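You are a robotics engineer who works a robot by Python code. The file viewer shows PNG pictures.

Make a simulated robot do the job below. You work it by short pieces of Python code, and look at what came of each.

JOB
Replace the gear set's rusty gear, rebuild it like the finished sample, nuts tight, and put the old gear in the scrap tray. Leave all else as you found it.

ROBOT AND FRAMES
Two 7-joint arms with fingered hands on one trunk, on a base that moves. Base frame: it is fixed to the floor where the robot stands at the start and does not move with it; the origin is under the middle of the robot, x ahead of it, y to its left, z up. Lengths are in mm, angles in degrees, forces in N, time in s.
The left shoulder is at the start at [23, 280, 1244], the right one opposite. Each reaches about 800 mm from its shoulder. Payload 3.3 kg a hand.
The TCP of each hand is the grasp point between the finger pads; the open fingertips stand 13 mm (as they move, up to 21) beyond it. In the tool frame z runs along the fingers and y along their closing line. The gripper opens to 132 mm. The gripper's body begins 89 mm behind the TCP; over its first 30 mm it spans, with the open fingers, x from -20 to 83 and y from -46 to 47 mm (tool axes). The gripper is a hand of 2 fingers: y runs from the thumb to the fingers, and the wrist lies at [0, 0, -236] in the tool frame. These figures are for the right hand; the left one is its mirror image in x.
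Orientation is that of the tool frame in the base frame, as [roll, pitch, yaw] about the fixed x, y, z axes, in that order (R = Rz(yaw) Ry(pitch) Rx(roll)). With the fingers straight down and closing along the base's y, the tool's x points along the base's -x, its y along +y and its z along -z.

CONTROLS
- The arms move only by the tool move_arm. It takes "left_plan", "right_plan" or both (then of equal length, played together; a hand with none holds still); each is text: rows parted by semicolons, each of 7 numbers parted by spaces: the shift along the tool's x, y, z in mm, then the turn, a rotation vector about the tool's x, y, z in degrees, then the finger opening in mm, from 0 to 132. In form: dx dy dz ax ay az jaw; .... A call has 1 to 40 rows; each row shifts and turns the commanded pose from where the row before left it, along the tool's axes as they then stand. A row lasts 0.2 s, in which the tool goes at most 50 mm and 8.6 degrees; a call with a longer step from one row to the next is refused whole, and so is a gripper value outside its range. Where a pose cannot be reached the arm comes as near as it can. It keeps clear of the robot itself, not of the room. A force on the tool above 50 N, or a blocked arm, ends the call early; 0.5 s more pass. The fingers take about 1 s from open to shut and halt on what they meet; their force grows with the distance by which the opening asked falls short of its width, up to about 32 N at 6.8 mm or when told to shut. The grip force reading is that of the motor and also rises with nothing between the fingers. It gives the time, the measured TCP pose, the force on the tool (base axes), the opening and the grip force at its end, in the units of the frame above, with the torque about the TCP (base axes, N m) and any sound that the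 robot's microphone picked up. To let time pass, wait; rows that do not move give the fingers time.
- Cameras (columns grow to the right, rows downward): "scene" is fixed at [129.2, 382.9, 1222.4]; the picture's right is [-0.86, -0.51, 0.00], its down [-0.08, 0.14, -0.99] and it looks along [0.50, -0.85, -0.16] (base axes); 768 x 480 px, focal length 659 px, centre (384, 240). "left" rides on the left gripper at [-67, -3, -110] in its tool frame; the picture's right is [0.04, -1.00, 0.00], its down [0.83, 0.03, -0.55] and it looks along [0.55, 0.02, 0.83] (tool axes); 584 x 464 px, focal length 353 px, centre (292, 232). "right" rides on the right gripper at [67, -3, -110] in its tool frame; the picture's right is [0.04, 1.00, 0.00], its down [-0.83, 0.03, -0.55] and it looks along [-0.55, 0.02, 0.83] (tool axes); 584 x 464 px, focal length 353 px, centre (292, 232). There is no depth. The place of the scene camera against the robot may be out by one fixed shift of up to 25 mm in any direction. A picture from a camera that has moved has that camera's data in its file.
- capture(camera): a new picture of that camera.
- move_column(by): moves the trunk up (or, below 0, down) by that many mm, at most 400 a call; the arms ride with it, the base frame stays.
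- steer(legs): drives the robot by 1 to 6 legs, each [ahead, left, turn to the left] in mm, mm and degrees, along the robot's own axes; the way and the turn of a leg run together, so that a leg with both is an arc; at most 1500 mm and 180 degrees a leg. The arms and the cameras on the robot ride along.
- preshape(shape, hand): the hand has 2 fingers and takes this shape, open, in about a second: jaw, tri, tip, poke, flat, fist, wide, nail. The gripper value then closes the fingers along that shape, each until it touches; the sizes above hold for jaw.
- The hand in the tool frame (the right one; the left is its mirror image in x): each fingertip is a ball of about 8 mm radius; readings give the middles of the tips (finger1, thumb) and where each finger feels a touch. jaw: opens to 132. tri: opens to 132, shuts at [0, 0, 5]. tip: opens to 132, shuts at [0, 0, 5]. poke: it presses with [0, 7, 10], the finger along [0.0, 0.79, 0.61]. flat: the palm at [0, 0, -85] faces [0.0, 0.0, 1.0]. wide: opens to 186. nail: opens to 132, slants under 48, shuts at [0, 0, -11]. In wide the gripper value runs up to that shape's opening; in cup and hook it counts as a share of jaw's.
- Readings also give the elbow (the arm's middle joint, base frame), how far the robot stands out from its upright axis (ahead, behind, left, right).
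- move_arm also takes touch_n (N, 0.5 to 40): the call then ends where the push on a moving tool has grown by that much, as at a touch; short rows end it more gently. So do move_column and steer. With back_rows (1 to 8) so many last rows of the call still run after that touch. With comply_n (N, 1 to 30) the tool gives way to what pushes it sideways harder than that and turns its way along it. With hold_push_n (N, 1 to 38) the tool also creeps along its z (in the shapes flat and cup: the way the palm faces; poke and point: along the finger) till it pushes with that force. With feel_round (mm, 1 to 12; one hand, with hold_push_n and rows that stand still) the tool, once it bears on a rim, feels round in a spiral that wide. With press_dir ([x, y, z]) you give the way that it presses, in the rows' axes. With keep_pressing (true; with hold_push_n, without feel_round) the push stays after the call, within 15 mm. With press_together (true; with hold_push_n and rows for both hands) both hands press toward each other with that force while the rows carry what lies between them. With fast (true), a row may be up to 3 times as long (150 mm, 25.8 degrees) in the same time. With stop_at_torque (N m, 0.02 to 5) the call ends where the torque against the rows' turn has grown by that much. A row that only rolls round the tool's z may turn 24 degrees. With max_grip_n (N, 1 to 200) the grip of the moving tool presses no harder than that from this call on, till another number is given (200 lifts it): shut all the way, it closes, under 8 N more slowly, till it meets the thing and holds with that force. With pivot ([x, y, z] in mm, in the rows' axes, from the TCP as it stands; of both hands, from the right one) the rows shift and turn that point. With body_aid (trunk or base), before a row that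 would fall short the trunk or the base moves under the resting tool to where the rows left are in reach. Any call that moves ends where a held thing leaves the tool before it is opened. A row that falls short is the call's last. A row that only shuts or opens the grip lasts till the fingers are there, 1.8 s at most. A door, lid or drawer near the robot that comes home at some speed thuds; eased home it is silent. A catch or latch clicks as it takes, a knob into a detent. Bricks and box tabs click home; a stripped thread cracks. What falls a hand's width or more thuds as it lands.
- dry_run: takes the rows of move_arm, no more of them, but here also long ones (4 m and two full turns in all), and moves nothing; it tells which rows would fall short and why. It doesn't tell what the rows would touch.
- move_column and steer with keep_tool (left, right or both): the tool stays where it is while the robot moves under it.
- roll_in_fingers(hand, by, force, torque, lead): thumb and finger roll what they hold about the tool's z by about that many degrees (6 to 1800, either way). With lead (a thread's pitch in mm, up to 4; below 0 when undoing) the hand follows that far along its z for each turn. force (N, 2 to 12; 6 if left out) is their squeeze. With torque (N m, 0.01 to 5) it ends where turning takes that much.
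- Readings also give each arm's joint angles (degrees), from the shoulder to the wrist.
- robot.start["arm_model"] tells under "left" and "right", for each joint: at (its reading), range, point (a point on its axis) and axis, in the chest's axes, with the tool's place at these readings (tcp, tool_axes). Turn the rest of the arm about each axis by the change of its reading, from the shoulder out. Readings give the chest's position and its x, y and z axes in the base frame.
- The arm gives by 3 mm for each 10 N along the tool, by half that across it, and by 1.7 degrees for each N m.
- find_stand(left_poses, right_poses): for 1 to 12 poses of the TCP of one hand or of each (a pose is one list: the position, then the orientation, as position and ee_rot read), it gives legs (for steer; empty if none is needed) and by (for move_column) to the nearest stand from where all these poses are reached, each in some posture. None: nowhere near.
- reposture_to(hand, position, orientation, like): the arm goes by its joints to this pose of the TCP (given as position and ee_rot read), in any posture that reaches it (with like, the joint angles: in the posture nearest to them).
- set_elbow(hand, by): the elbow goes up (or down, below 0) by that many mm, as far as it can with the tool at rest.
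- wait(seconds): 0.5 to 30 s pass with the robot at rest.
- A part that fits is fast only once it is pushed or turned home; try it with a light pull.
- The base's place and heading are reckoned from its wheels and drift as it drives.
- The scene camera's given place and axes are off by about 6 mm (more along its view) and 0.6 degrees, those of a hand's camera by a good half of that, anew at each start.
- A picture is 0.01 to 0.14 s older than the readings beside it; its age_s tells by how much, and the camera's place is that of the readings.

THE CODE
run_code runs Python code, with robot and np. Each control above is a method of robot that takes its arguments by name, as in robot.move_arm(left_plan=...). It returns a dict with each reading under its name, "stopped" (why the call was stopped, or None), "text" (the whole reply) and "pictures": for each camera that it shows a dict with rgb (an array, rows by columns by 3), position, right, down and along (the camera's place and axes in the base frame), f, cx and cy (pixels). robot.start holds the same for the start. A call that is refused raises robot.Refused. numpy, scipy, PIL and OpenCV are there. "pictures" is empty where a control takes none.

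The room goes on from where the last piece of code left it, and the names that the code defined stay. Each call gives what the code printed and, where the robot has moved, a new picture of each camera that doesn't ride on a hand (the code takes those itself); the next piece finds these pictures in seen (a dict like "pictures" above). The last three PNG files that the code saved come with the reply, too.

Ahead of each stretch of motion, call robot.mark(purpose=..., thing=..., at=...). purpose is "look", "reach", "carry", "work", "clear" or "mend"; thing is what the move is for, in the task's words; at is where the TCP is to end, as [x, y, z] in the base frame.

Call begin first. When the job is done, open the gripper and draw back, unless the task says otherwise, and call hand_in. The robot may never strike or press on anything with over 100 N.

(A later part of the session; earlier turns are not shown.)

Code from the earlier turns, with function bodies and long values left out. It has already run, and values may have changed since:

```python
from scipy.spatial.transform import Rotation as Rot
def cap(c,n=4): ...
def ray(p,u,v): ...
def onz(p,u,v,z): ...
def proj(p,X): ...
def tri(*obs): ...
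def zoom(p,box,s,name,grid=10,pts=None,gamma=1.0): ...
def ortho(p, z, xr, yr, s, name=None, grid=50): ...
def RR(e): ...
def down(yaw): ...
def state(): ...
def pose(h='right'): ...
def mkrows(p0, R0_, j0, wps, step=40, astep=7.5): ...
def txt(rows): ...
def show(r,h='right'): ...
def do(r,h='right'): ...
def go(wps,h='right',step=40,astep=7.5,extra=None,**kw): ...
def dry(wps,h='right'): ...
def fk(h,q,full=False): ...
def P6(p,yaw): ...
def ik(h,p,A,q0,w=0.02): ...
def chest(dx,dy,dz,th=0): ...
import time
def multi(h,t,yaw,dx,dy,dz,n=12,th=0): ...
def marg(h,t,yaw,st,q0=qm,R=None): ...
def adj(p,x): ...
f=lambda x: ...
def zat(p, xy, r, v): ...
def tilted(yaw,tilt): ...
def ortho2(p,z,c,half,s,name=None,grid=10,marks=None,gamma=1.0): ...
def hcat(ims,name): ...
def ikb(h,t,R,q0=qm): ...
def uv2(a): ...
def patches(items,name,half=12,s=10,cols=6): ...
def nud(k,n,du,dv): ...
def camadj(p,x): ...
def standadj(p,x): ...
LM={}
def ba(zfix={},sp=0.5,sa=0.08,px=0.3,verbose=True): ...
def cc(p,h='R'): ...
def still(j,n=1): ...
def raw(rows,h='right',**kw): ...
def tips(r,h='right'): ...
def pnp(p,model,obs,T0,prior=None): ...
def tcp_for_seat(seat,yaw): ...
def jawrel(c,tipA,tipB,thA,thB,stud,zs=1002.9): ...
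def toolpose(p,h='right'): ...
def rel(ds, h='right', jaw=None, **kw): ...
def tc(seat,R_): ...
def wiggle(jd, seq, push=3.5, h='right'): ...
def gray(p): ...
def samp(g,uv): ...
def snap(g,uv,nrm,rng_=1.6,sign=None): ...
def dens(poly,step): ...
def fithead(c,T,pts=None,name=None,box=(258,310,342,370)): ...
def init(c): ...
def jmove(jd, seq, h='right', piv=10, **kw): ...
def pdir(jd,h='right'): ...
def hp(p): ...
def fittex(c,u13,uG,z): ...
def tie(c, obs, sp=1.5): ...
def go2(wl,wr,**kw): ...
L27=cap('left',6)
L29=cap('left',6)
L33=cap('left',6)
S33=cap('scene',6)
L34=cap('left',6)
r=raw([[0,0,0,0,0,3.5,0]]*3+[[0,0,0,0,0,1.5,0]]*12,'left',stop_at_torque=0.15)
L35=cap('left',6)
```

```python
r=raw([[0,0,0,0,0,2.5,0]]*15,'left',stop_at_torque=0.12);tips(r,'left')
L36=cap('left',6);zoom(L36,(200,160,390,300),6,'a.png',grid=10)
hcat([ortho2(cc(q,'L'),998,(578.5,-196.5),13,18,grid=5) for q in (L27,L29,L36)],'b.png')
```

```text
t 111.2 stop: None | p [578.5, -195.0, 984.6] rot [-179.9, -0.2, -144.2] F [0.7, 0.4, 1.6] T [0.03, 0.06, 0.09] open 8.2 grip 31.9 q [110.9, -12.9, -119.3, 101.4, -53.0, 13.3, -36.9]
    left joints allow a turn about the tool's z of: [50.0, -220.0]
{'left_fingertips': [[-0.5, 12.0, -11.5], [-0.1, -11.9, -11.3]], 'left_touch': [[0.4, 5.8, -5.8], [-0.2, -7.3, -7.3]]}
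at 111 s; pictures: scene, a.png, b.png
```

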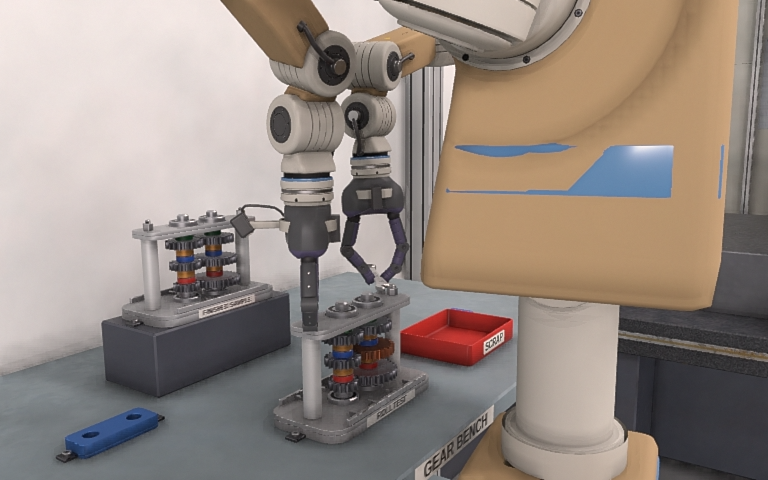

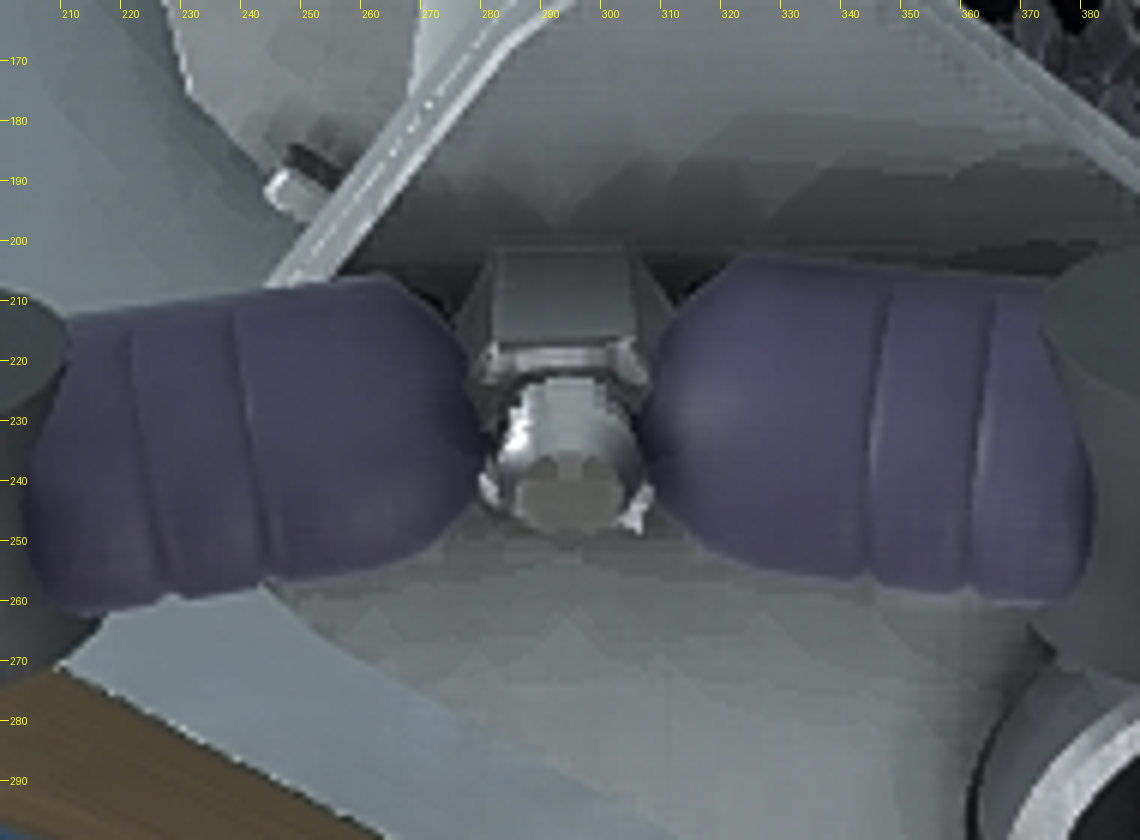

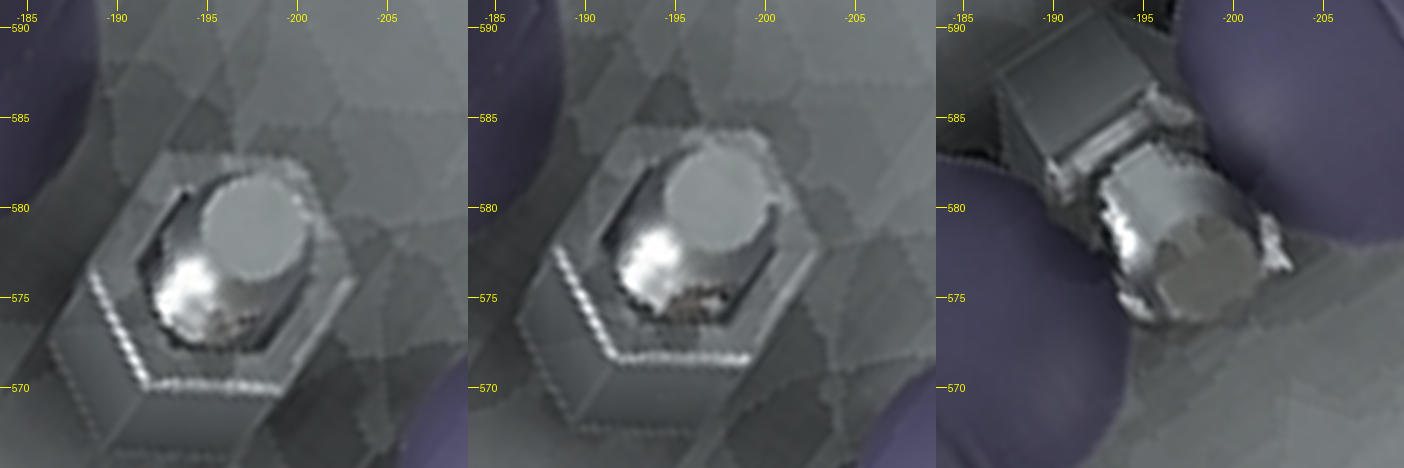

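```python
robot.mark(purpose='work',thing='left nut',at=[578.5,-196.5,1000])
r=raw([[0,0,-0.2,0,0,-17,0]]*3,'left',max_grip_n=14)
r=do(robot.roll_in_fingers(hand='left',by=-1440,force=6,lead=-1.25),'left');tips(r,'left')
L37=cap('left',6);zoom(L37,(200,160,390,300),6,'a.png',grid=10);S37=cap('scene',6);zoom(S37,(280,290,350,340),14,'b.png')
```

```text
t 112.2 stop: None | p [578.5, -195.2, 984.9] rot [179.9, -0.1, -93.2] F [-1.8, 0.4, 0.9] T [-0.03, 0.06, -0.02] open 8.6 grip 14.9 q [104.9, -10.4, -112.4, 99.7, -62.9, 10.0, 10.2]
    left joints allow a turn about the tool's z of: [100.0, -170.0]
t 185.2 stop: None | p [578.1, -195.2, 995.4] rot [-179.5, -0.2, 56.6] F [-0.8, 0.2, -1.2] T [0.0, -0.02, 0.04] open 14.7 grip 0.1 q [94.5, -7.9, -98.0, 96.4, -81.5, 3.3, 154.5]
    fingers rolled: -1050.0 / strokes: 7
{'left_fingertips': [[0.0, 15.1, -11.2], [0.5, -16.5, -12.1]]}
at 185 s; pictures: scene, a.png, b.png
```

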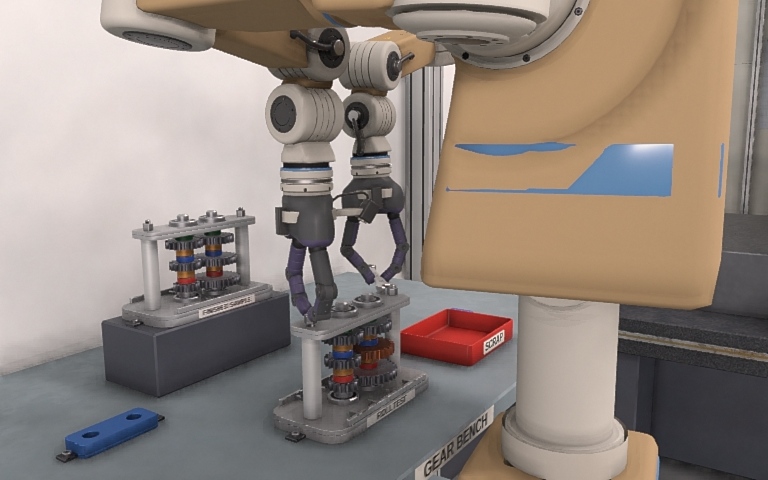

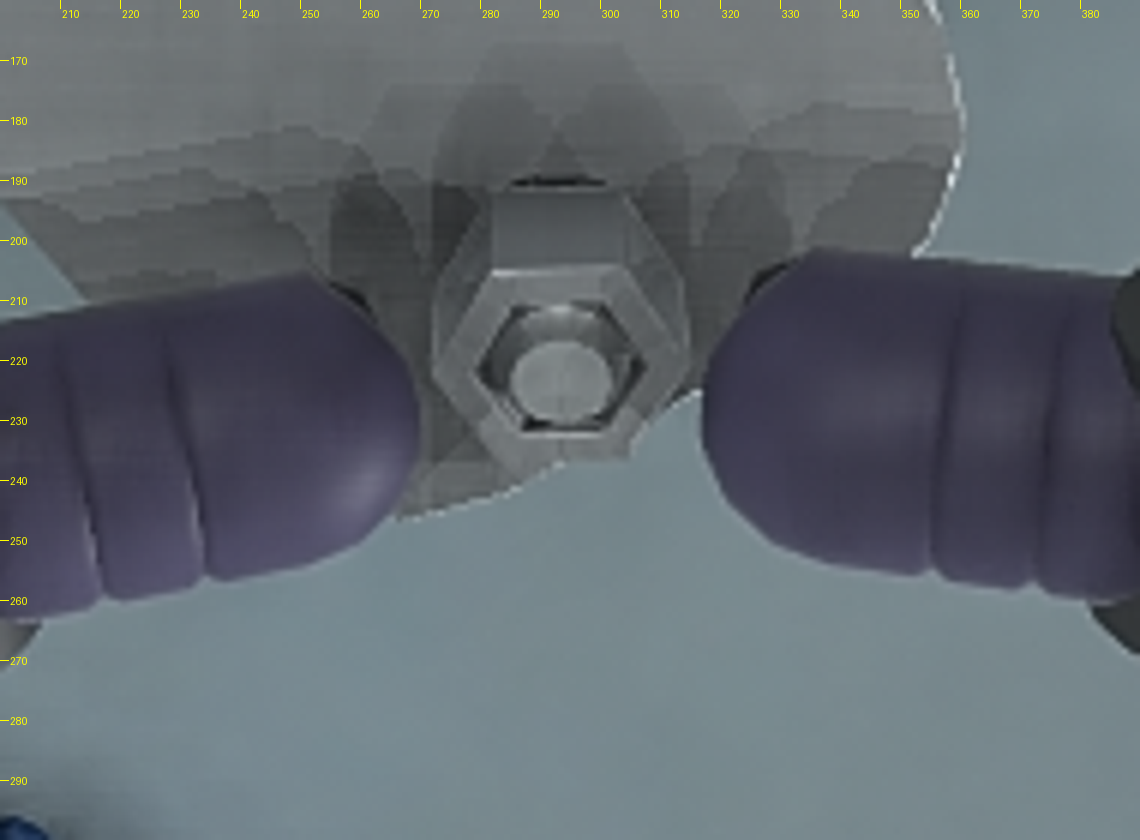

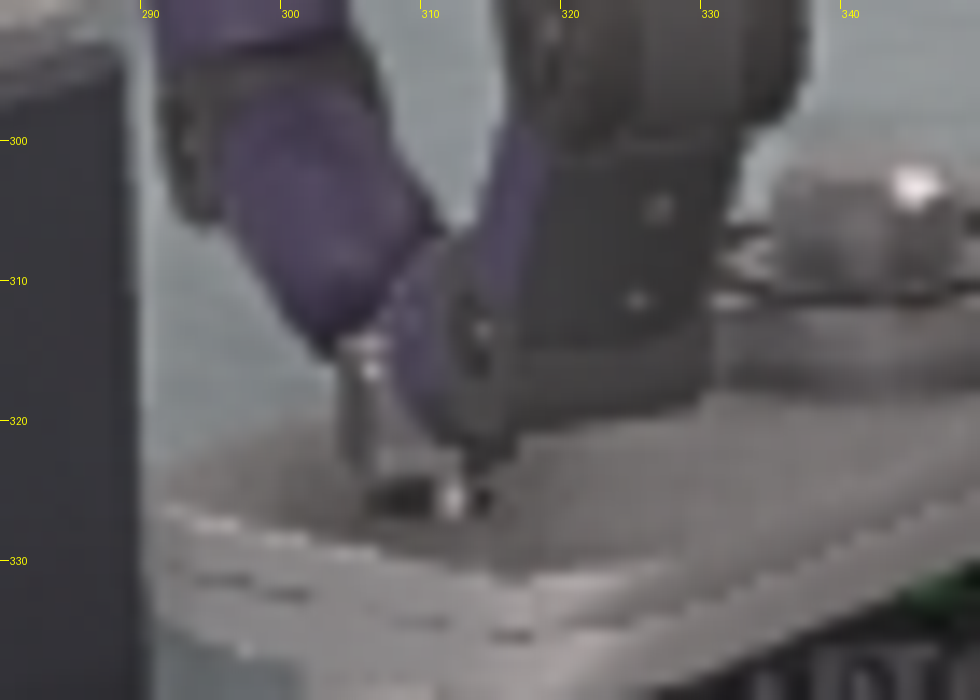

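```python
def rolls(a,j,mx=23.5):
    n=int(np.ceil(abs(a)/mx));return [[0,0,0,0,0,a/n,j]]*n
t0=time.time()
r=raw([[0,0,0,0,0,0,19]]+rolls(300,19)+[[0,0,6.5,0,0,0,19]],'left');tips(r,'left')
L38=cap('left',4);zoom(L38,(200,160,390,300),6,'a.png',grid=10);print(time.time()-t0)
```

```text
t 188.9 stop: None | p [577.6, -194.3, 989.7] rot [-180.0, -0.6, 116.5] F [1.1, 0.0, 0.5] T [0.01, 0.02, 0.02] open 18.9 grip 0.1 q [112.6, -14.3, -121.5, 101.2, -50.4, 14.7, -135.3]
    left joints allow a turn about the tool's z of: [30.0, -320.0]
{'left_fingertips': [[0.4, 18.5, -11.1], [0.4, -17.8, -11.8]]}
8.447068214416504
at 189 s; pictures: scene, a.png
```

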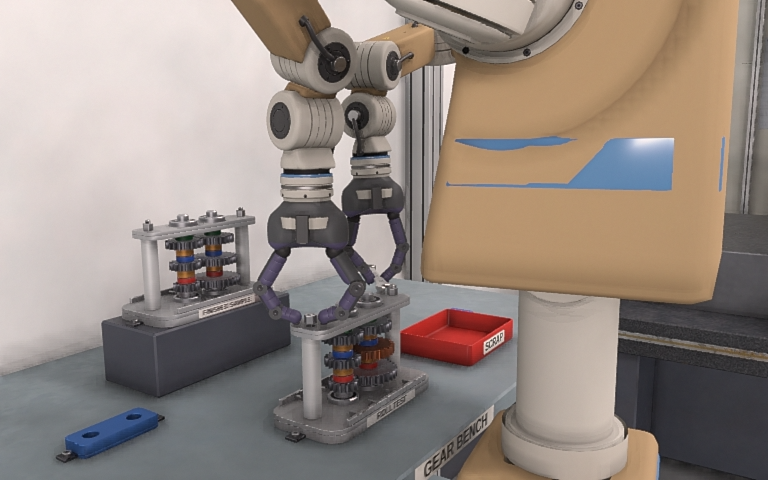

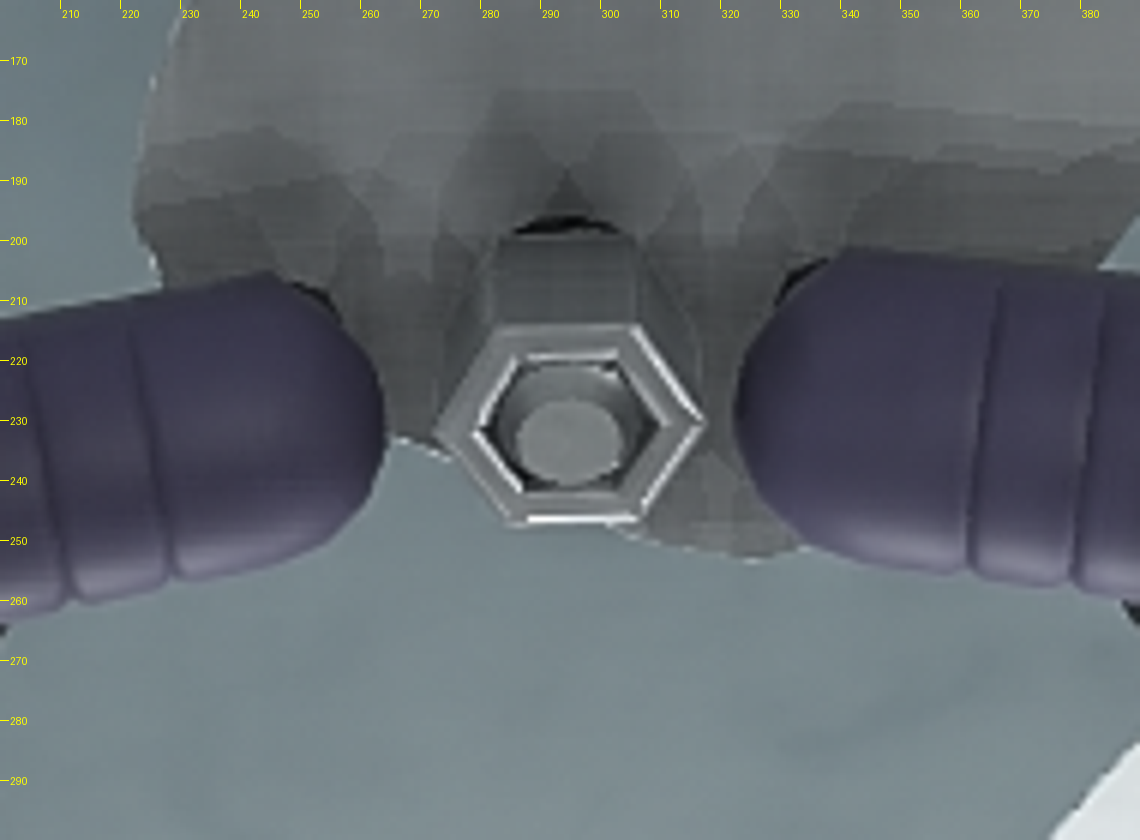

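```python
r=raw([[0,-0.6,1.8,0,0,0,19]]+still(0,1)+rolls(-300,0)+[[0,0,-3.2,0,0,0,0]]+still(0,3),'left',max_grip_n=9);tips(r,'left')
L39=cap('left',4);zoom(L39,(200,160,390,300),6,'a.png',grid=10);S39=cap('scene',6);zoom(S39,(280,290,350,340),14,'b.png')
```

```text
t 193.4 stop: None | p [577.4, -196.1, 988.8] rot [-179.4, -0.3, 56.5] F [2.3, 0.0, -1.4] T [-0.01, 0.04, -0.01] open 8.4 grip 8.7 q [100.2, -9.3, -106.5, 98.0, -71.3, 7.4, 157.3]
    left joints allow a turn about the tool's z of: [160.0, -20.0]
{'left_fingertips': [[0.5, 11.5, -9.9], [0.5, -12.2, -11.8]], 'left_touch': [[0.5, 6.9, -11.2], [0.1, -5.8, -12.2]]}
at 193 s; pictures: scene, a.png, b.png
```

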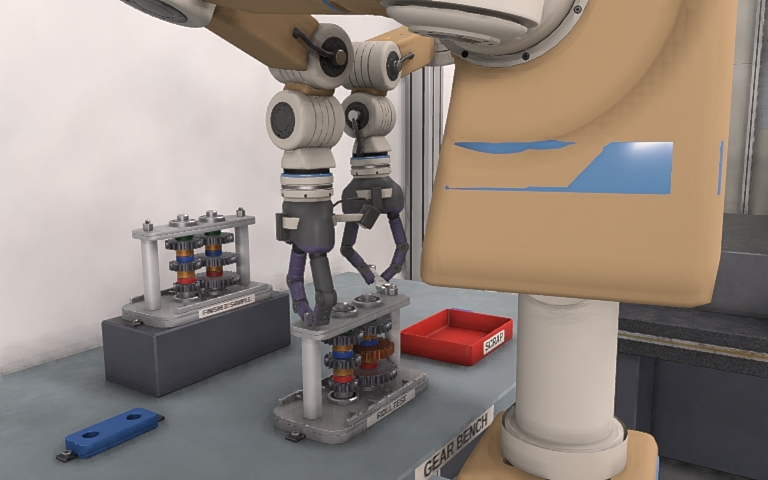

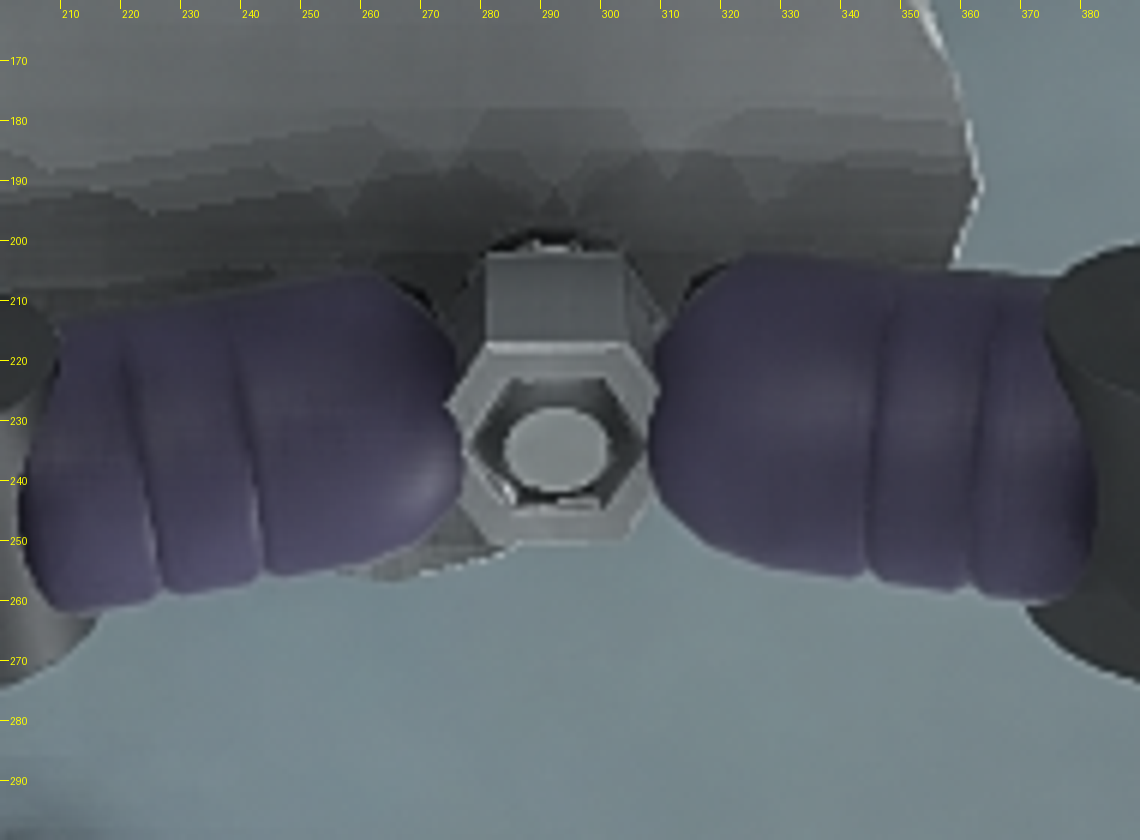

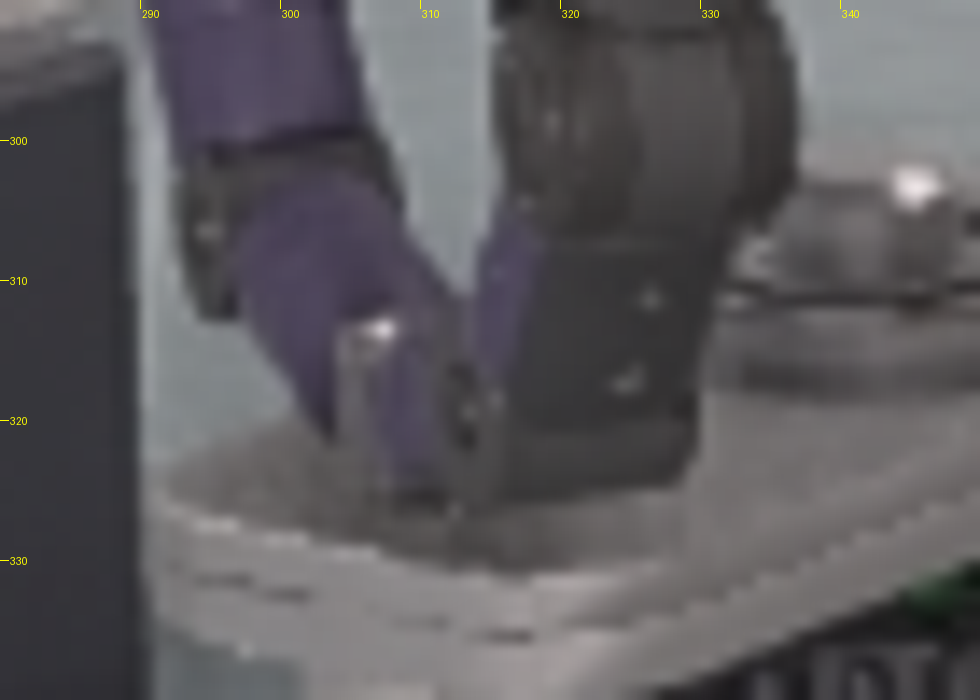

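```python
def stroke(h,a,dz,jo=18,pull=0,**kw):
    # open, swing back, follow the lead, shut, turn by a (tool z)
    rows=still(jo,1)+rolls(-a,jo)+[[0,0,dz,0,0,0,jo]]+still(0,1)+rolls(a,0)
    if pull: rows+=[[0,0,-pull/2,0,0,0,0]]*2+still(0,3)
    return raw(rows,h,**kw)
for i in range(4):
    r=stroke('left',-300,0.5 if i==0 else -1.04)
    if r['stopped']: break
tips(r,'left')
L40=cap('left',4);zoom(L40,(200,160,390,300),6,'a.png',grid=10);S40=cap('scene',6);zoom(S40,(280,290,350,340),14,'b.png')
```

```text
t 201.2 stop: None | p [578.6, -196.1, 989.2] rot [-179.5, -0.3, 56.7] F [-0.7, 0.3, 0.6] T [0.01, 0.0, 0.01] open 9.4 grip 9.6 q [100.0, -9.4, -106.6, 97.8, -71.1, 7.1, 157.4]
    left joints allow a turn about the tool's z of: [160.0, -20.0]
t 208.8 stop: None | p [578.3, -195.7, 989.0] rot [-179.5, -0.5, 56.7] F [2.5, -0.2, 0.6] T [0.0, -0.06, -0.05] open 9.2 grip 9.1 q [100.9, -9.6, -107.6, 98.3, -69.9, 7.6, 158.0]
    left joints allow a turn about the tool's z of: [150.0, -20.0]
t 216.5 stop: None | p [578.2, -195.6, 992.9] rot [-179.3, -0.3, 56.9] F [0.9, -0.7, 0.3] T [-0.02, 0.03, 0.02] open 8.9 grip 8.9 q [98.7, -9.1, -105.2, 97.3, -72.9, 6.4, 156.7]
    left joints allow a turn about the tool's z of: [170.0, -20.0]
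t 224.2 stop: None | p [578.2, -195.7, 992.2] rot [-179.4, -0.2, 56.9] F [0.1, -0.8, 0.4] T [0.02, 0.0, -0.03] open 9.3 grip 8.8 q [99.8, -8.9, -105.4, 97.9, -72.3, 7.2, 157.2]
    left joints allow a turn about the tool's z of: [170.0, -20.0]
{'left_fingertips': [[0.0, 11.7, -11.4], [0.8, -13.0, -12.0]], 'left_touch': [[0.1, 6.0, -9.4], [0.8, -6.9, -10.8]]}
at 224 s; pictures: scene, a.png, b.png
```

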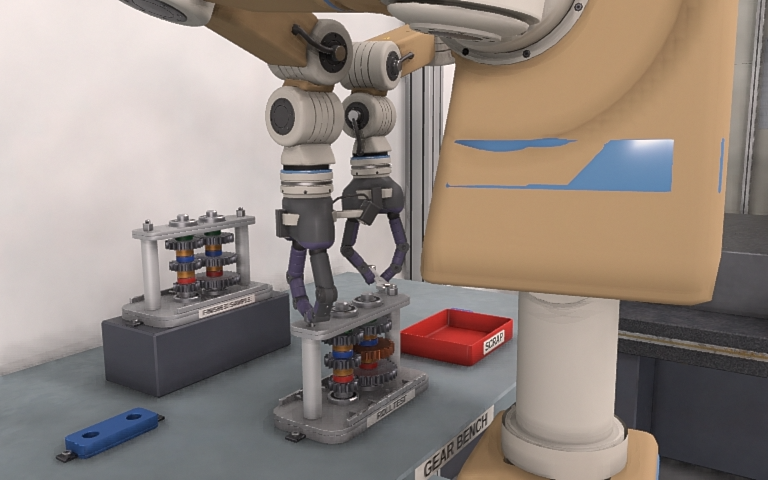

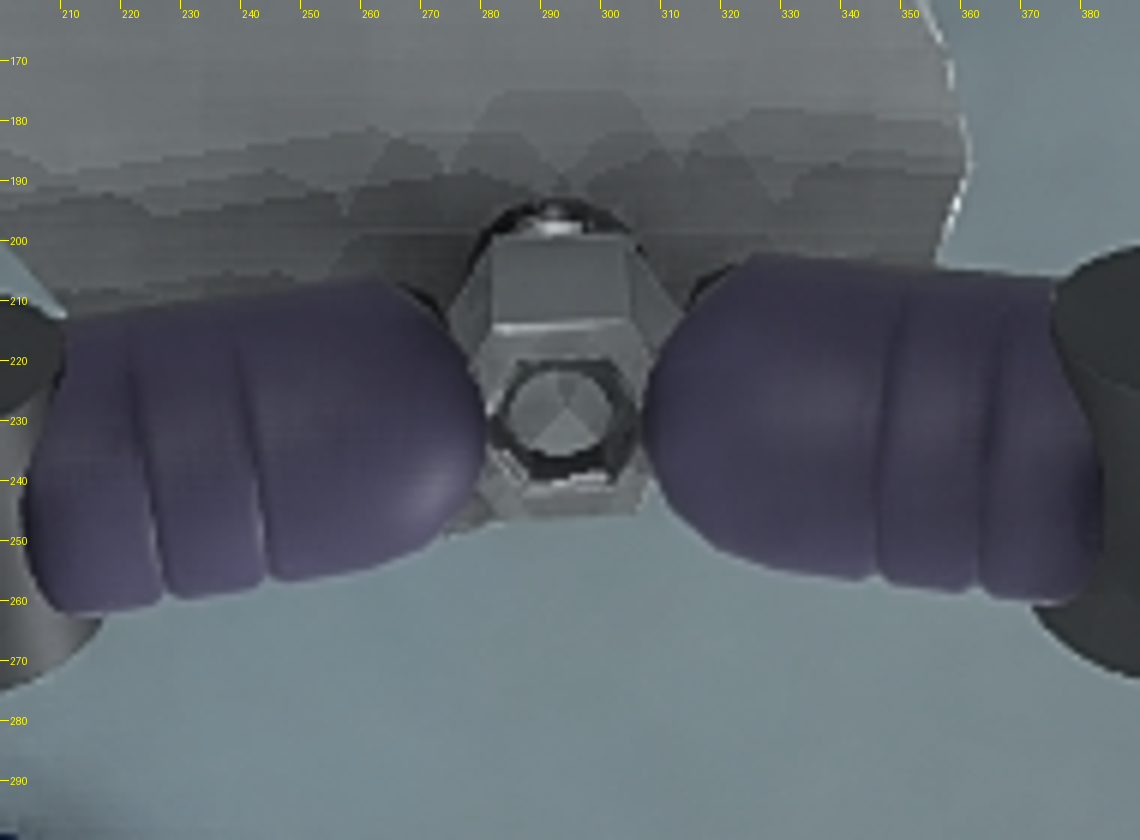

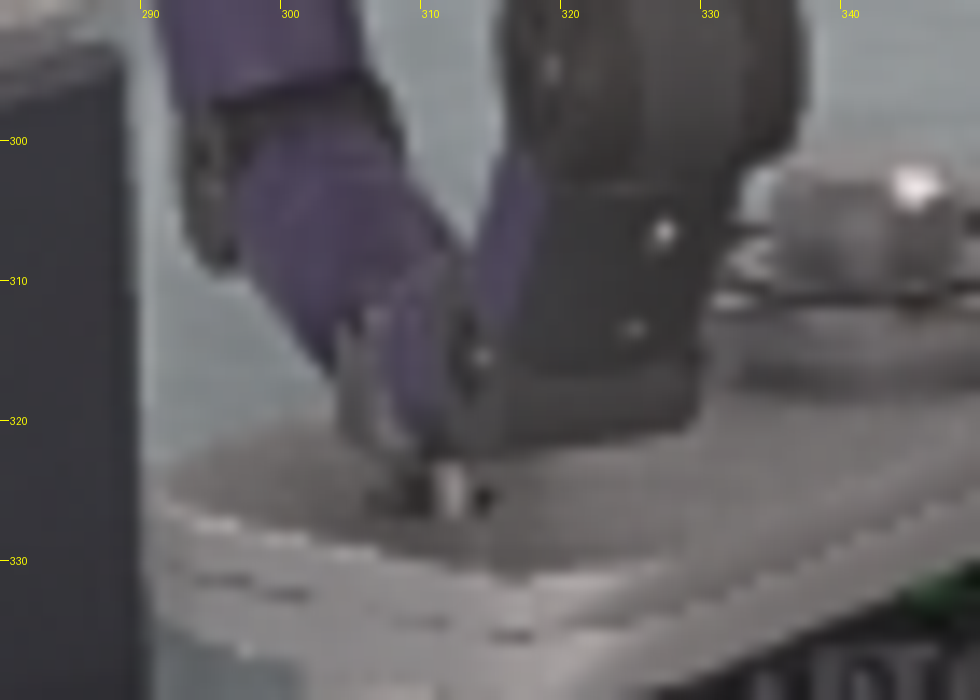

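```python
robot.mark(purpose='carry',thing='left nut',at=[578,-196,1012])
NLfree=pose('left')
r=raw([[0,0,-2,0,0,0,0]]*9,'left',touch_n=4);tips(r,'left')
L41=cap('left',4);zoom(L41,(200,140,390,300),6,'a.png',grid=10);S41=cap('scene',8);zoom(S41,(280,280,350,340),14,'b.png')
```

```text
t 226.5 stop: None | p [578.8, -196.4, 1010.6] rot [-179.5, -0.1, 56.5] F [-1.1, 0.0, 0.1] T [0.01, -0.03, 0.02] open 9.2 grip 8.7 q [104.6, -9.0, -106.4, 99.6, -69.5, 11.1, 158.7]
    left joints allow a turn about the tool's z of: [150.0, -10.0]
{'left_fingertips': [[0.0, 11.7, -11.4], [0.8, -13.0, -12.0]], 'left_touch': [[0.9, 5.7, -9.9], [0.0, -7.0, -10.8]]}
at 227 s; pictures: scene, a.png, b.png
```

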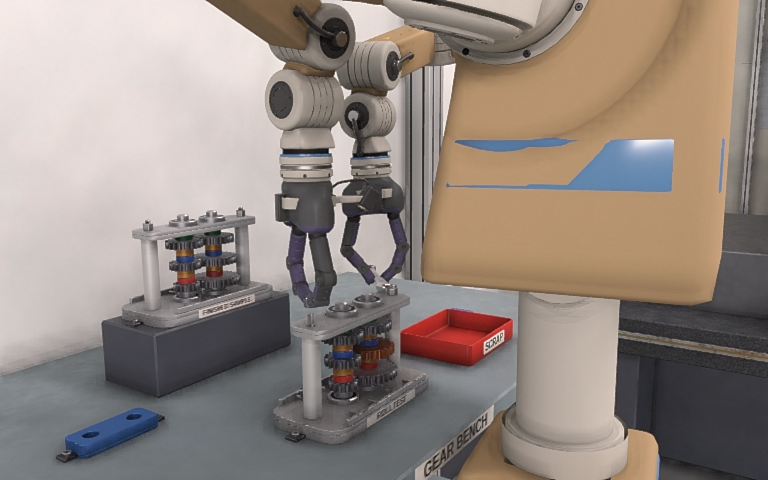

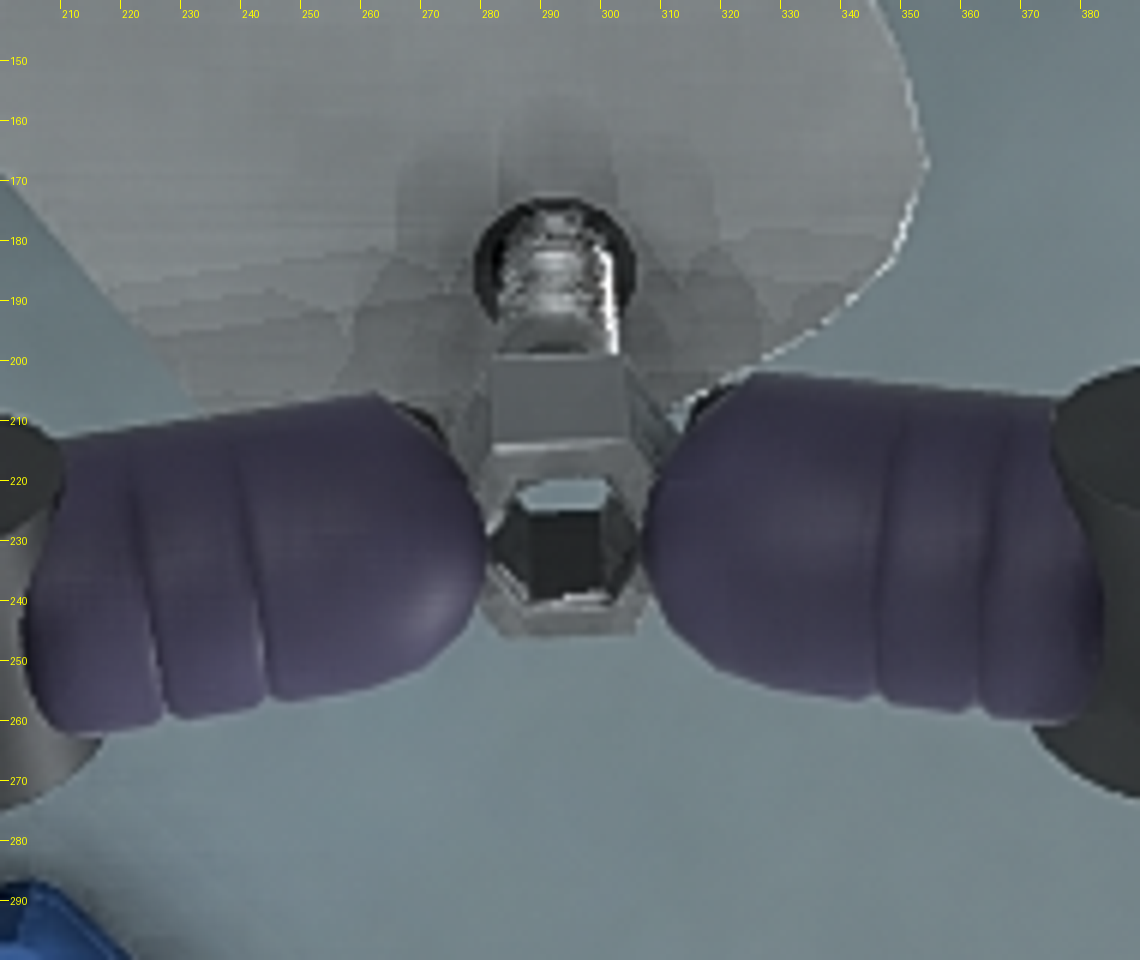

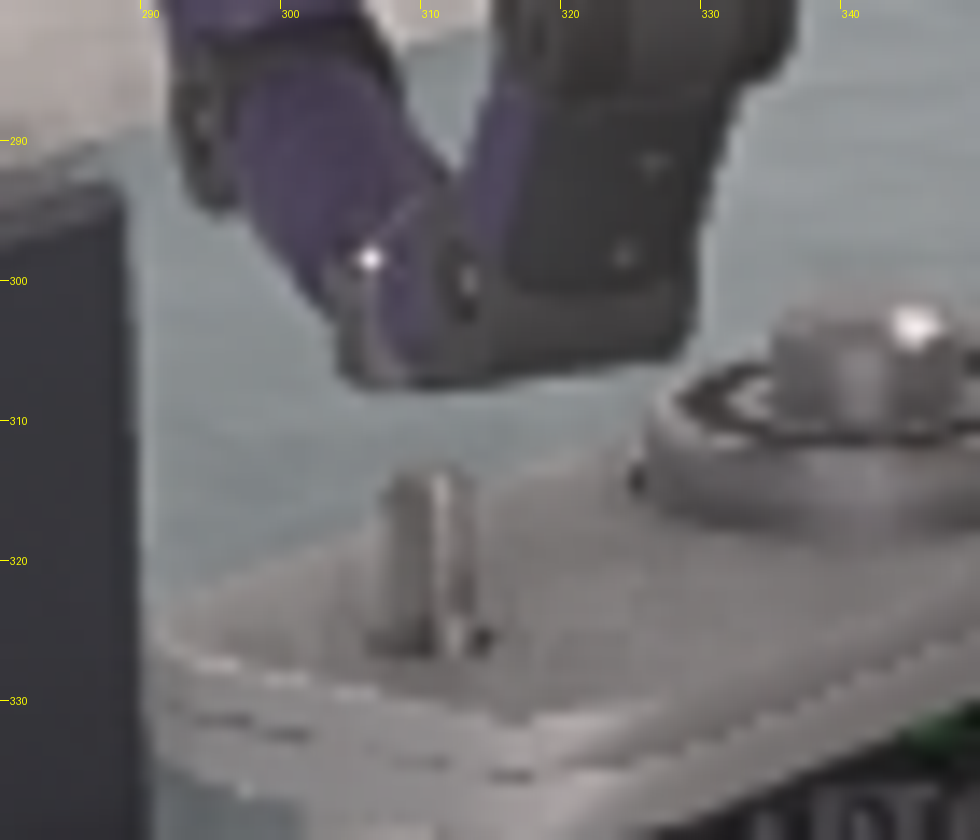

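```python
robot.mark(purpose='carry',thing='left nut',at=[615,-70,857])
r=go([([585,-165,1016],down(225),0,25),([608,-95,975],down(195),0,35),([615,-70,900],down(170),0,35),([615,-70,868],down(166.6),0,18)],'left',astep=8.4)
r=rel([([0,0,-18],12)],'left',touch_n=2);tips(r,'left')
L42=cap('left',4);zoom(L42,(200,140,390,300),6,'a.png',grid=10)
```

```text
t 229.2 stop: None | p [615.2, -69.5, 868.6] rot [-179.7, 0.1, -13.4] F [-0.1, -0.2, -0.8] T [-0.02, -0.03, 0.03] open 9.3 grip 9.1 q [89.4, 7.7, -125.8, 94.7, -54.4, -3.9, 66.6]
    left joints allow a turn about the tool's z of: [250.0, -120.0]
t 231.4 stop: stopped in row 9 (left hand): the force on the tool changed by as much as was asked; the commanded pose now lies on the row's line, as far along as the tool got | p [615.5, -69.0, 858.7] rot [179.9, -0.2, -13.2] F [-0.7, 1.0, 1.3] T [0.0, -0.01, 0.01] open 9.7 grip 8.8 q [86.4, 8.6, -124.1, 92.9, -55.3, -5.8, 64.3]
    left joints allow a turn about the tool's z of: [240.0, -120.0] / stopped in row 9 (left hand): the force on the tool changed by as much as was asked; the commanded pose now lies on the row's line, as far along as the tool got
{'left_fingertips': [[0.4, 12.4, -12.3], [0.8, -13.0, -12.0]], 'left_touch': [[0.0, 6.6, -11.8], [-0.7, -7.3, -11.4]]}
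at 231 s; pictures: scene, a.png
```

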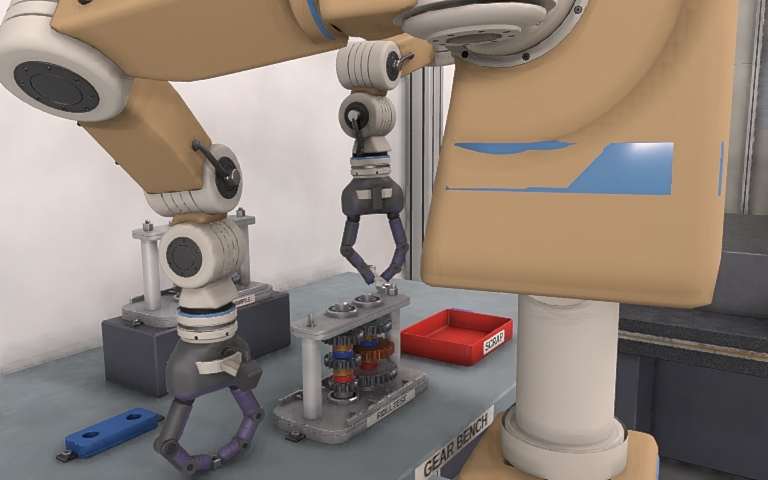

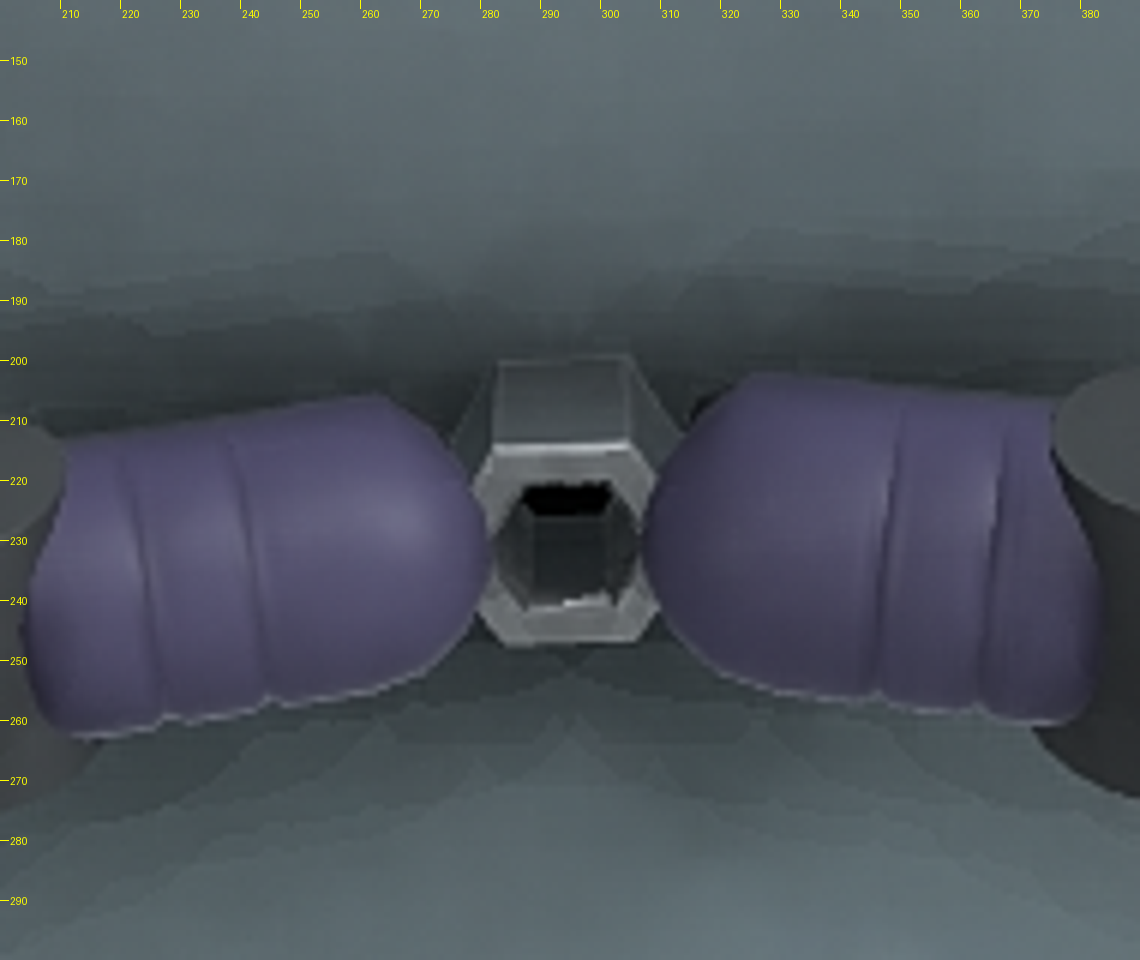

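```python
NLpark=pose('left')
robot.mark(purpose='clear',thing='left nut',at=[680,60,1000])
r=raw(still(22,1),'left')
pl,Rl=pose('left');p,R=pose('right')
nc=np.r_[LM['studR'][:2],0]
wr=[]
for k in range(1,6):
    dR=Rot.from_euler('z',31.5*k/5,degrees=True);wr.append((dR.apply(p-nc)+nc+[0,0,-0.3*k],dR*R,0))
r=go2([(pl+[0,0,25],None,22,13),([640,-20,950],down(172),22,35),([680,60,1000],down(180),22,35)],wr)
R43=cap('right',6);zoom(R43,(250,295,334,385),12,'a.png',grid=5,gamma=0.8)
L43=cap('left',6);zoom(L43,(0,0,584,464),2,'b.png',grid=50)
```

```text
t 232.5 stop: None | p [615.4, -68.9, 858.3] rot [179.9, -0.2, -13.2] F [-0.2, -0.1, -0.5] T [0.0, 0.02, -0.03] open 22.5 grip 0.0 q [86.4, 8.6, -124.1, 92.9, -55.3, -5.9, 64.3]
    left joints allow a turn about the tool's z of: [240.0, -120.0]
t 234.6 stop: None | p [678.2, 60.2, 1000.8] rot [-180.0, 0.0, 0.0] F [-0.1, 0.3, -0.3] T [-0.01, 0.02, 0.01] open 22.8 grip 0.1 q [106.6, 28.3, -120.7, 93.9, -66.2, 12.6, 58.1]
    left joints allow a turn about the tool's z of: [240.0, -120.0] / right joints allow a turn about the tool's z of: [240.0, -110.0]
t 234.6 stop: None | p [647.7, -388.2, 996.3] rot [177.3, 1.4, -17.2] F [-0.1, -0.5, -1.0] T [-0.04, -0.04, 0.0] open 8.8 grip 31.4 q [104.0, 20.1, -113.4, 110.0, -70.3, 8.0, -68.4]
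    left joints allow a turn about the tool's z of: [240.0, -120.0] / right joints allow a turn about the tool's z of: [240.0, -110.0]
at 235 s; pictures: scene, a.png, b.png
```

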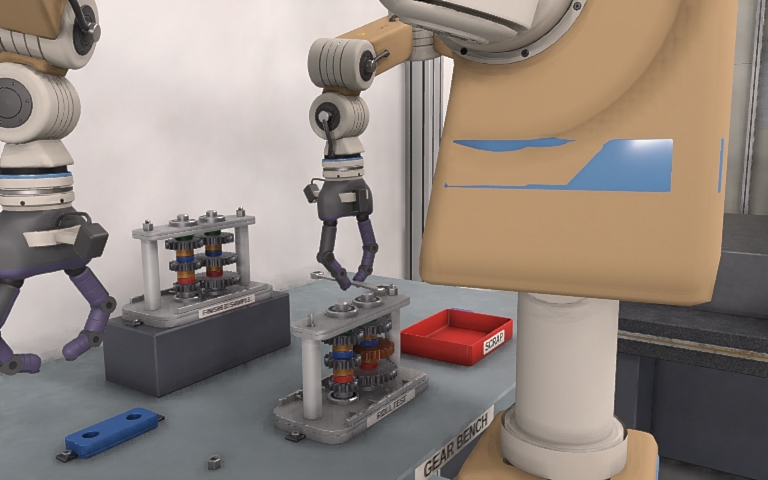

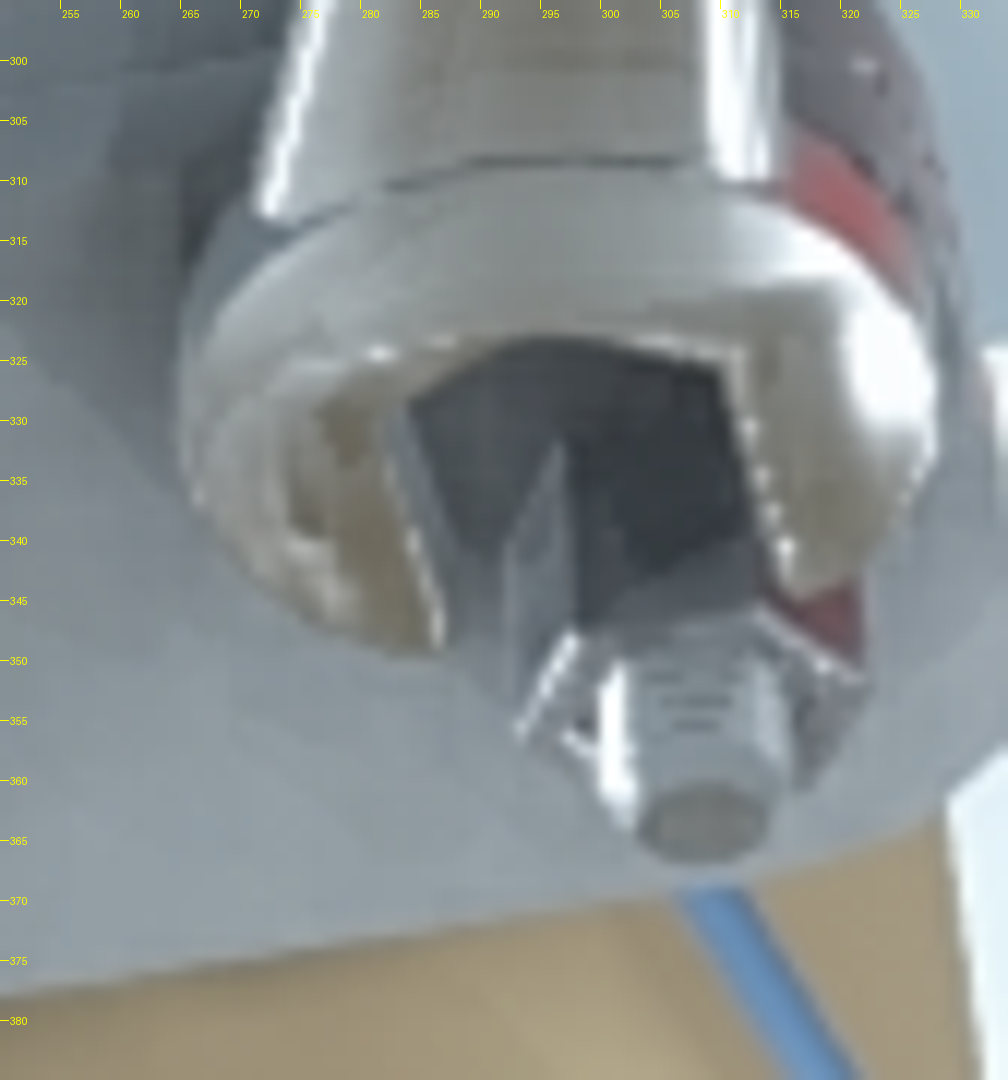

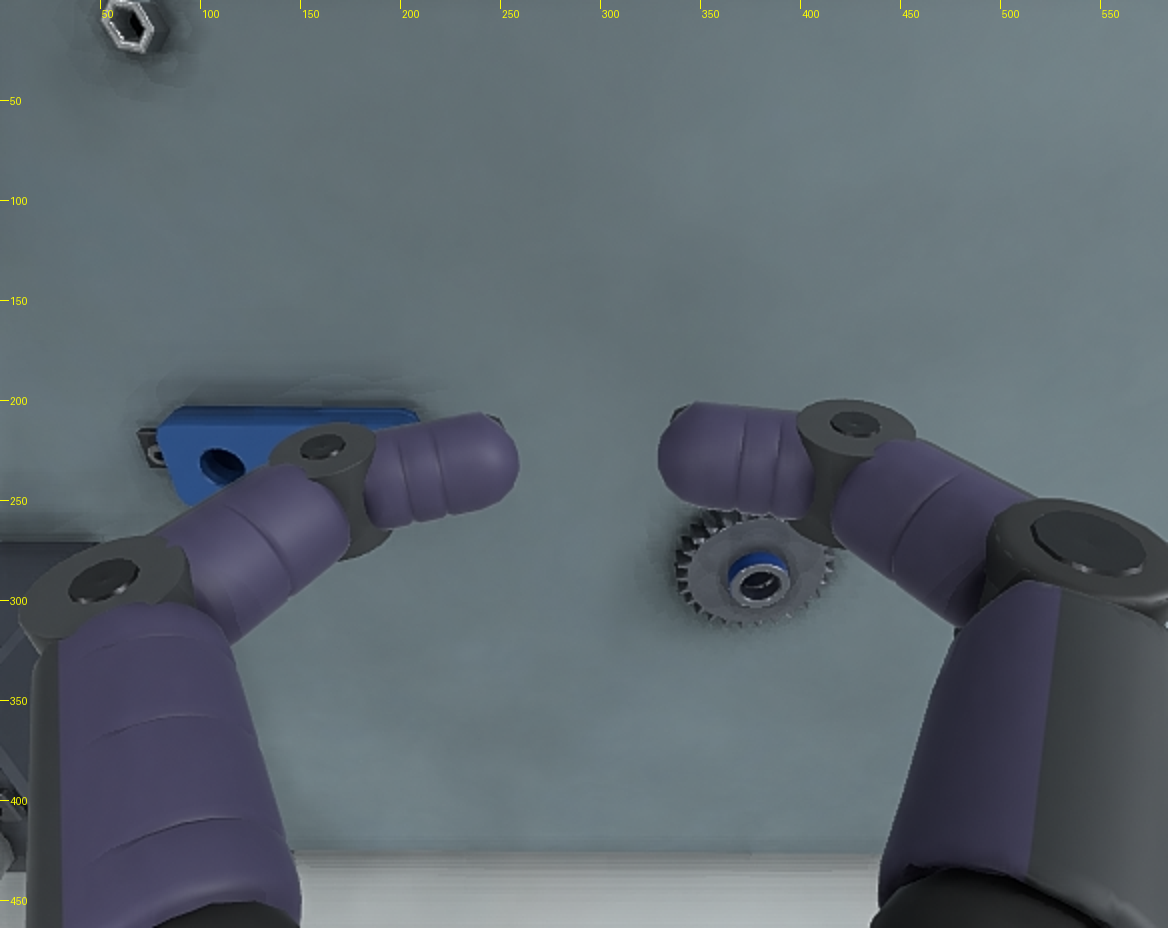

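```python
robot.mark(purpose='work',thing='right nut',at=[630,-390,996])
r=jmove(176.6,[(0,2.3,0,0,1),(22,0,0,0,11)],touch_n=6)
R44=cap('right',6);zoom(R44,(250,295,334,385),12,'a.png',grid=5,gamma=0.8)
```

```text
t 237.6 stop: stopped in row 12 (right hand): the force on the tool changed by as much as was asked; the commanded pose now lies on the row's line, as far along as the tool got | p [631.9, -390.9, 997.8] rot [177.4, 1.2, -17.4] F [3.6, 0.0, -0.5] T [0.01, 0.02, -0.05] open 8.8 grip 32.5 q [104.0, 21.0, -112.4, 115.1, -70.7, 6.4, -64.2]
    right joints allow a turn about the tool's z of: [240.0, -110.0] / stopped in row 12 (right hand): the force on the tool changed by as much as was asked; the commanded pose now lies on the row's line, as far along as the tool got
at 238 s; pictures: scene, a.png
```

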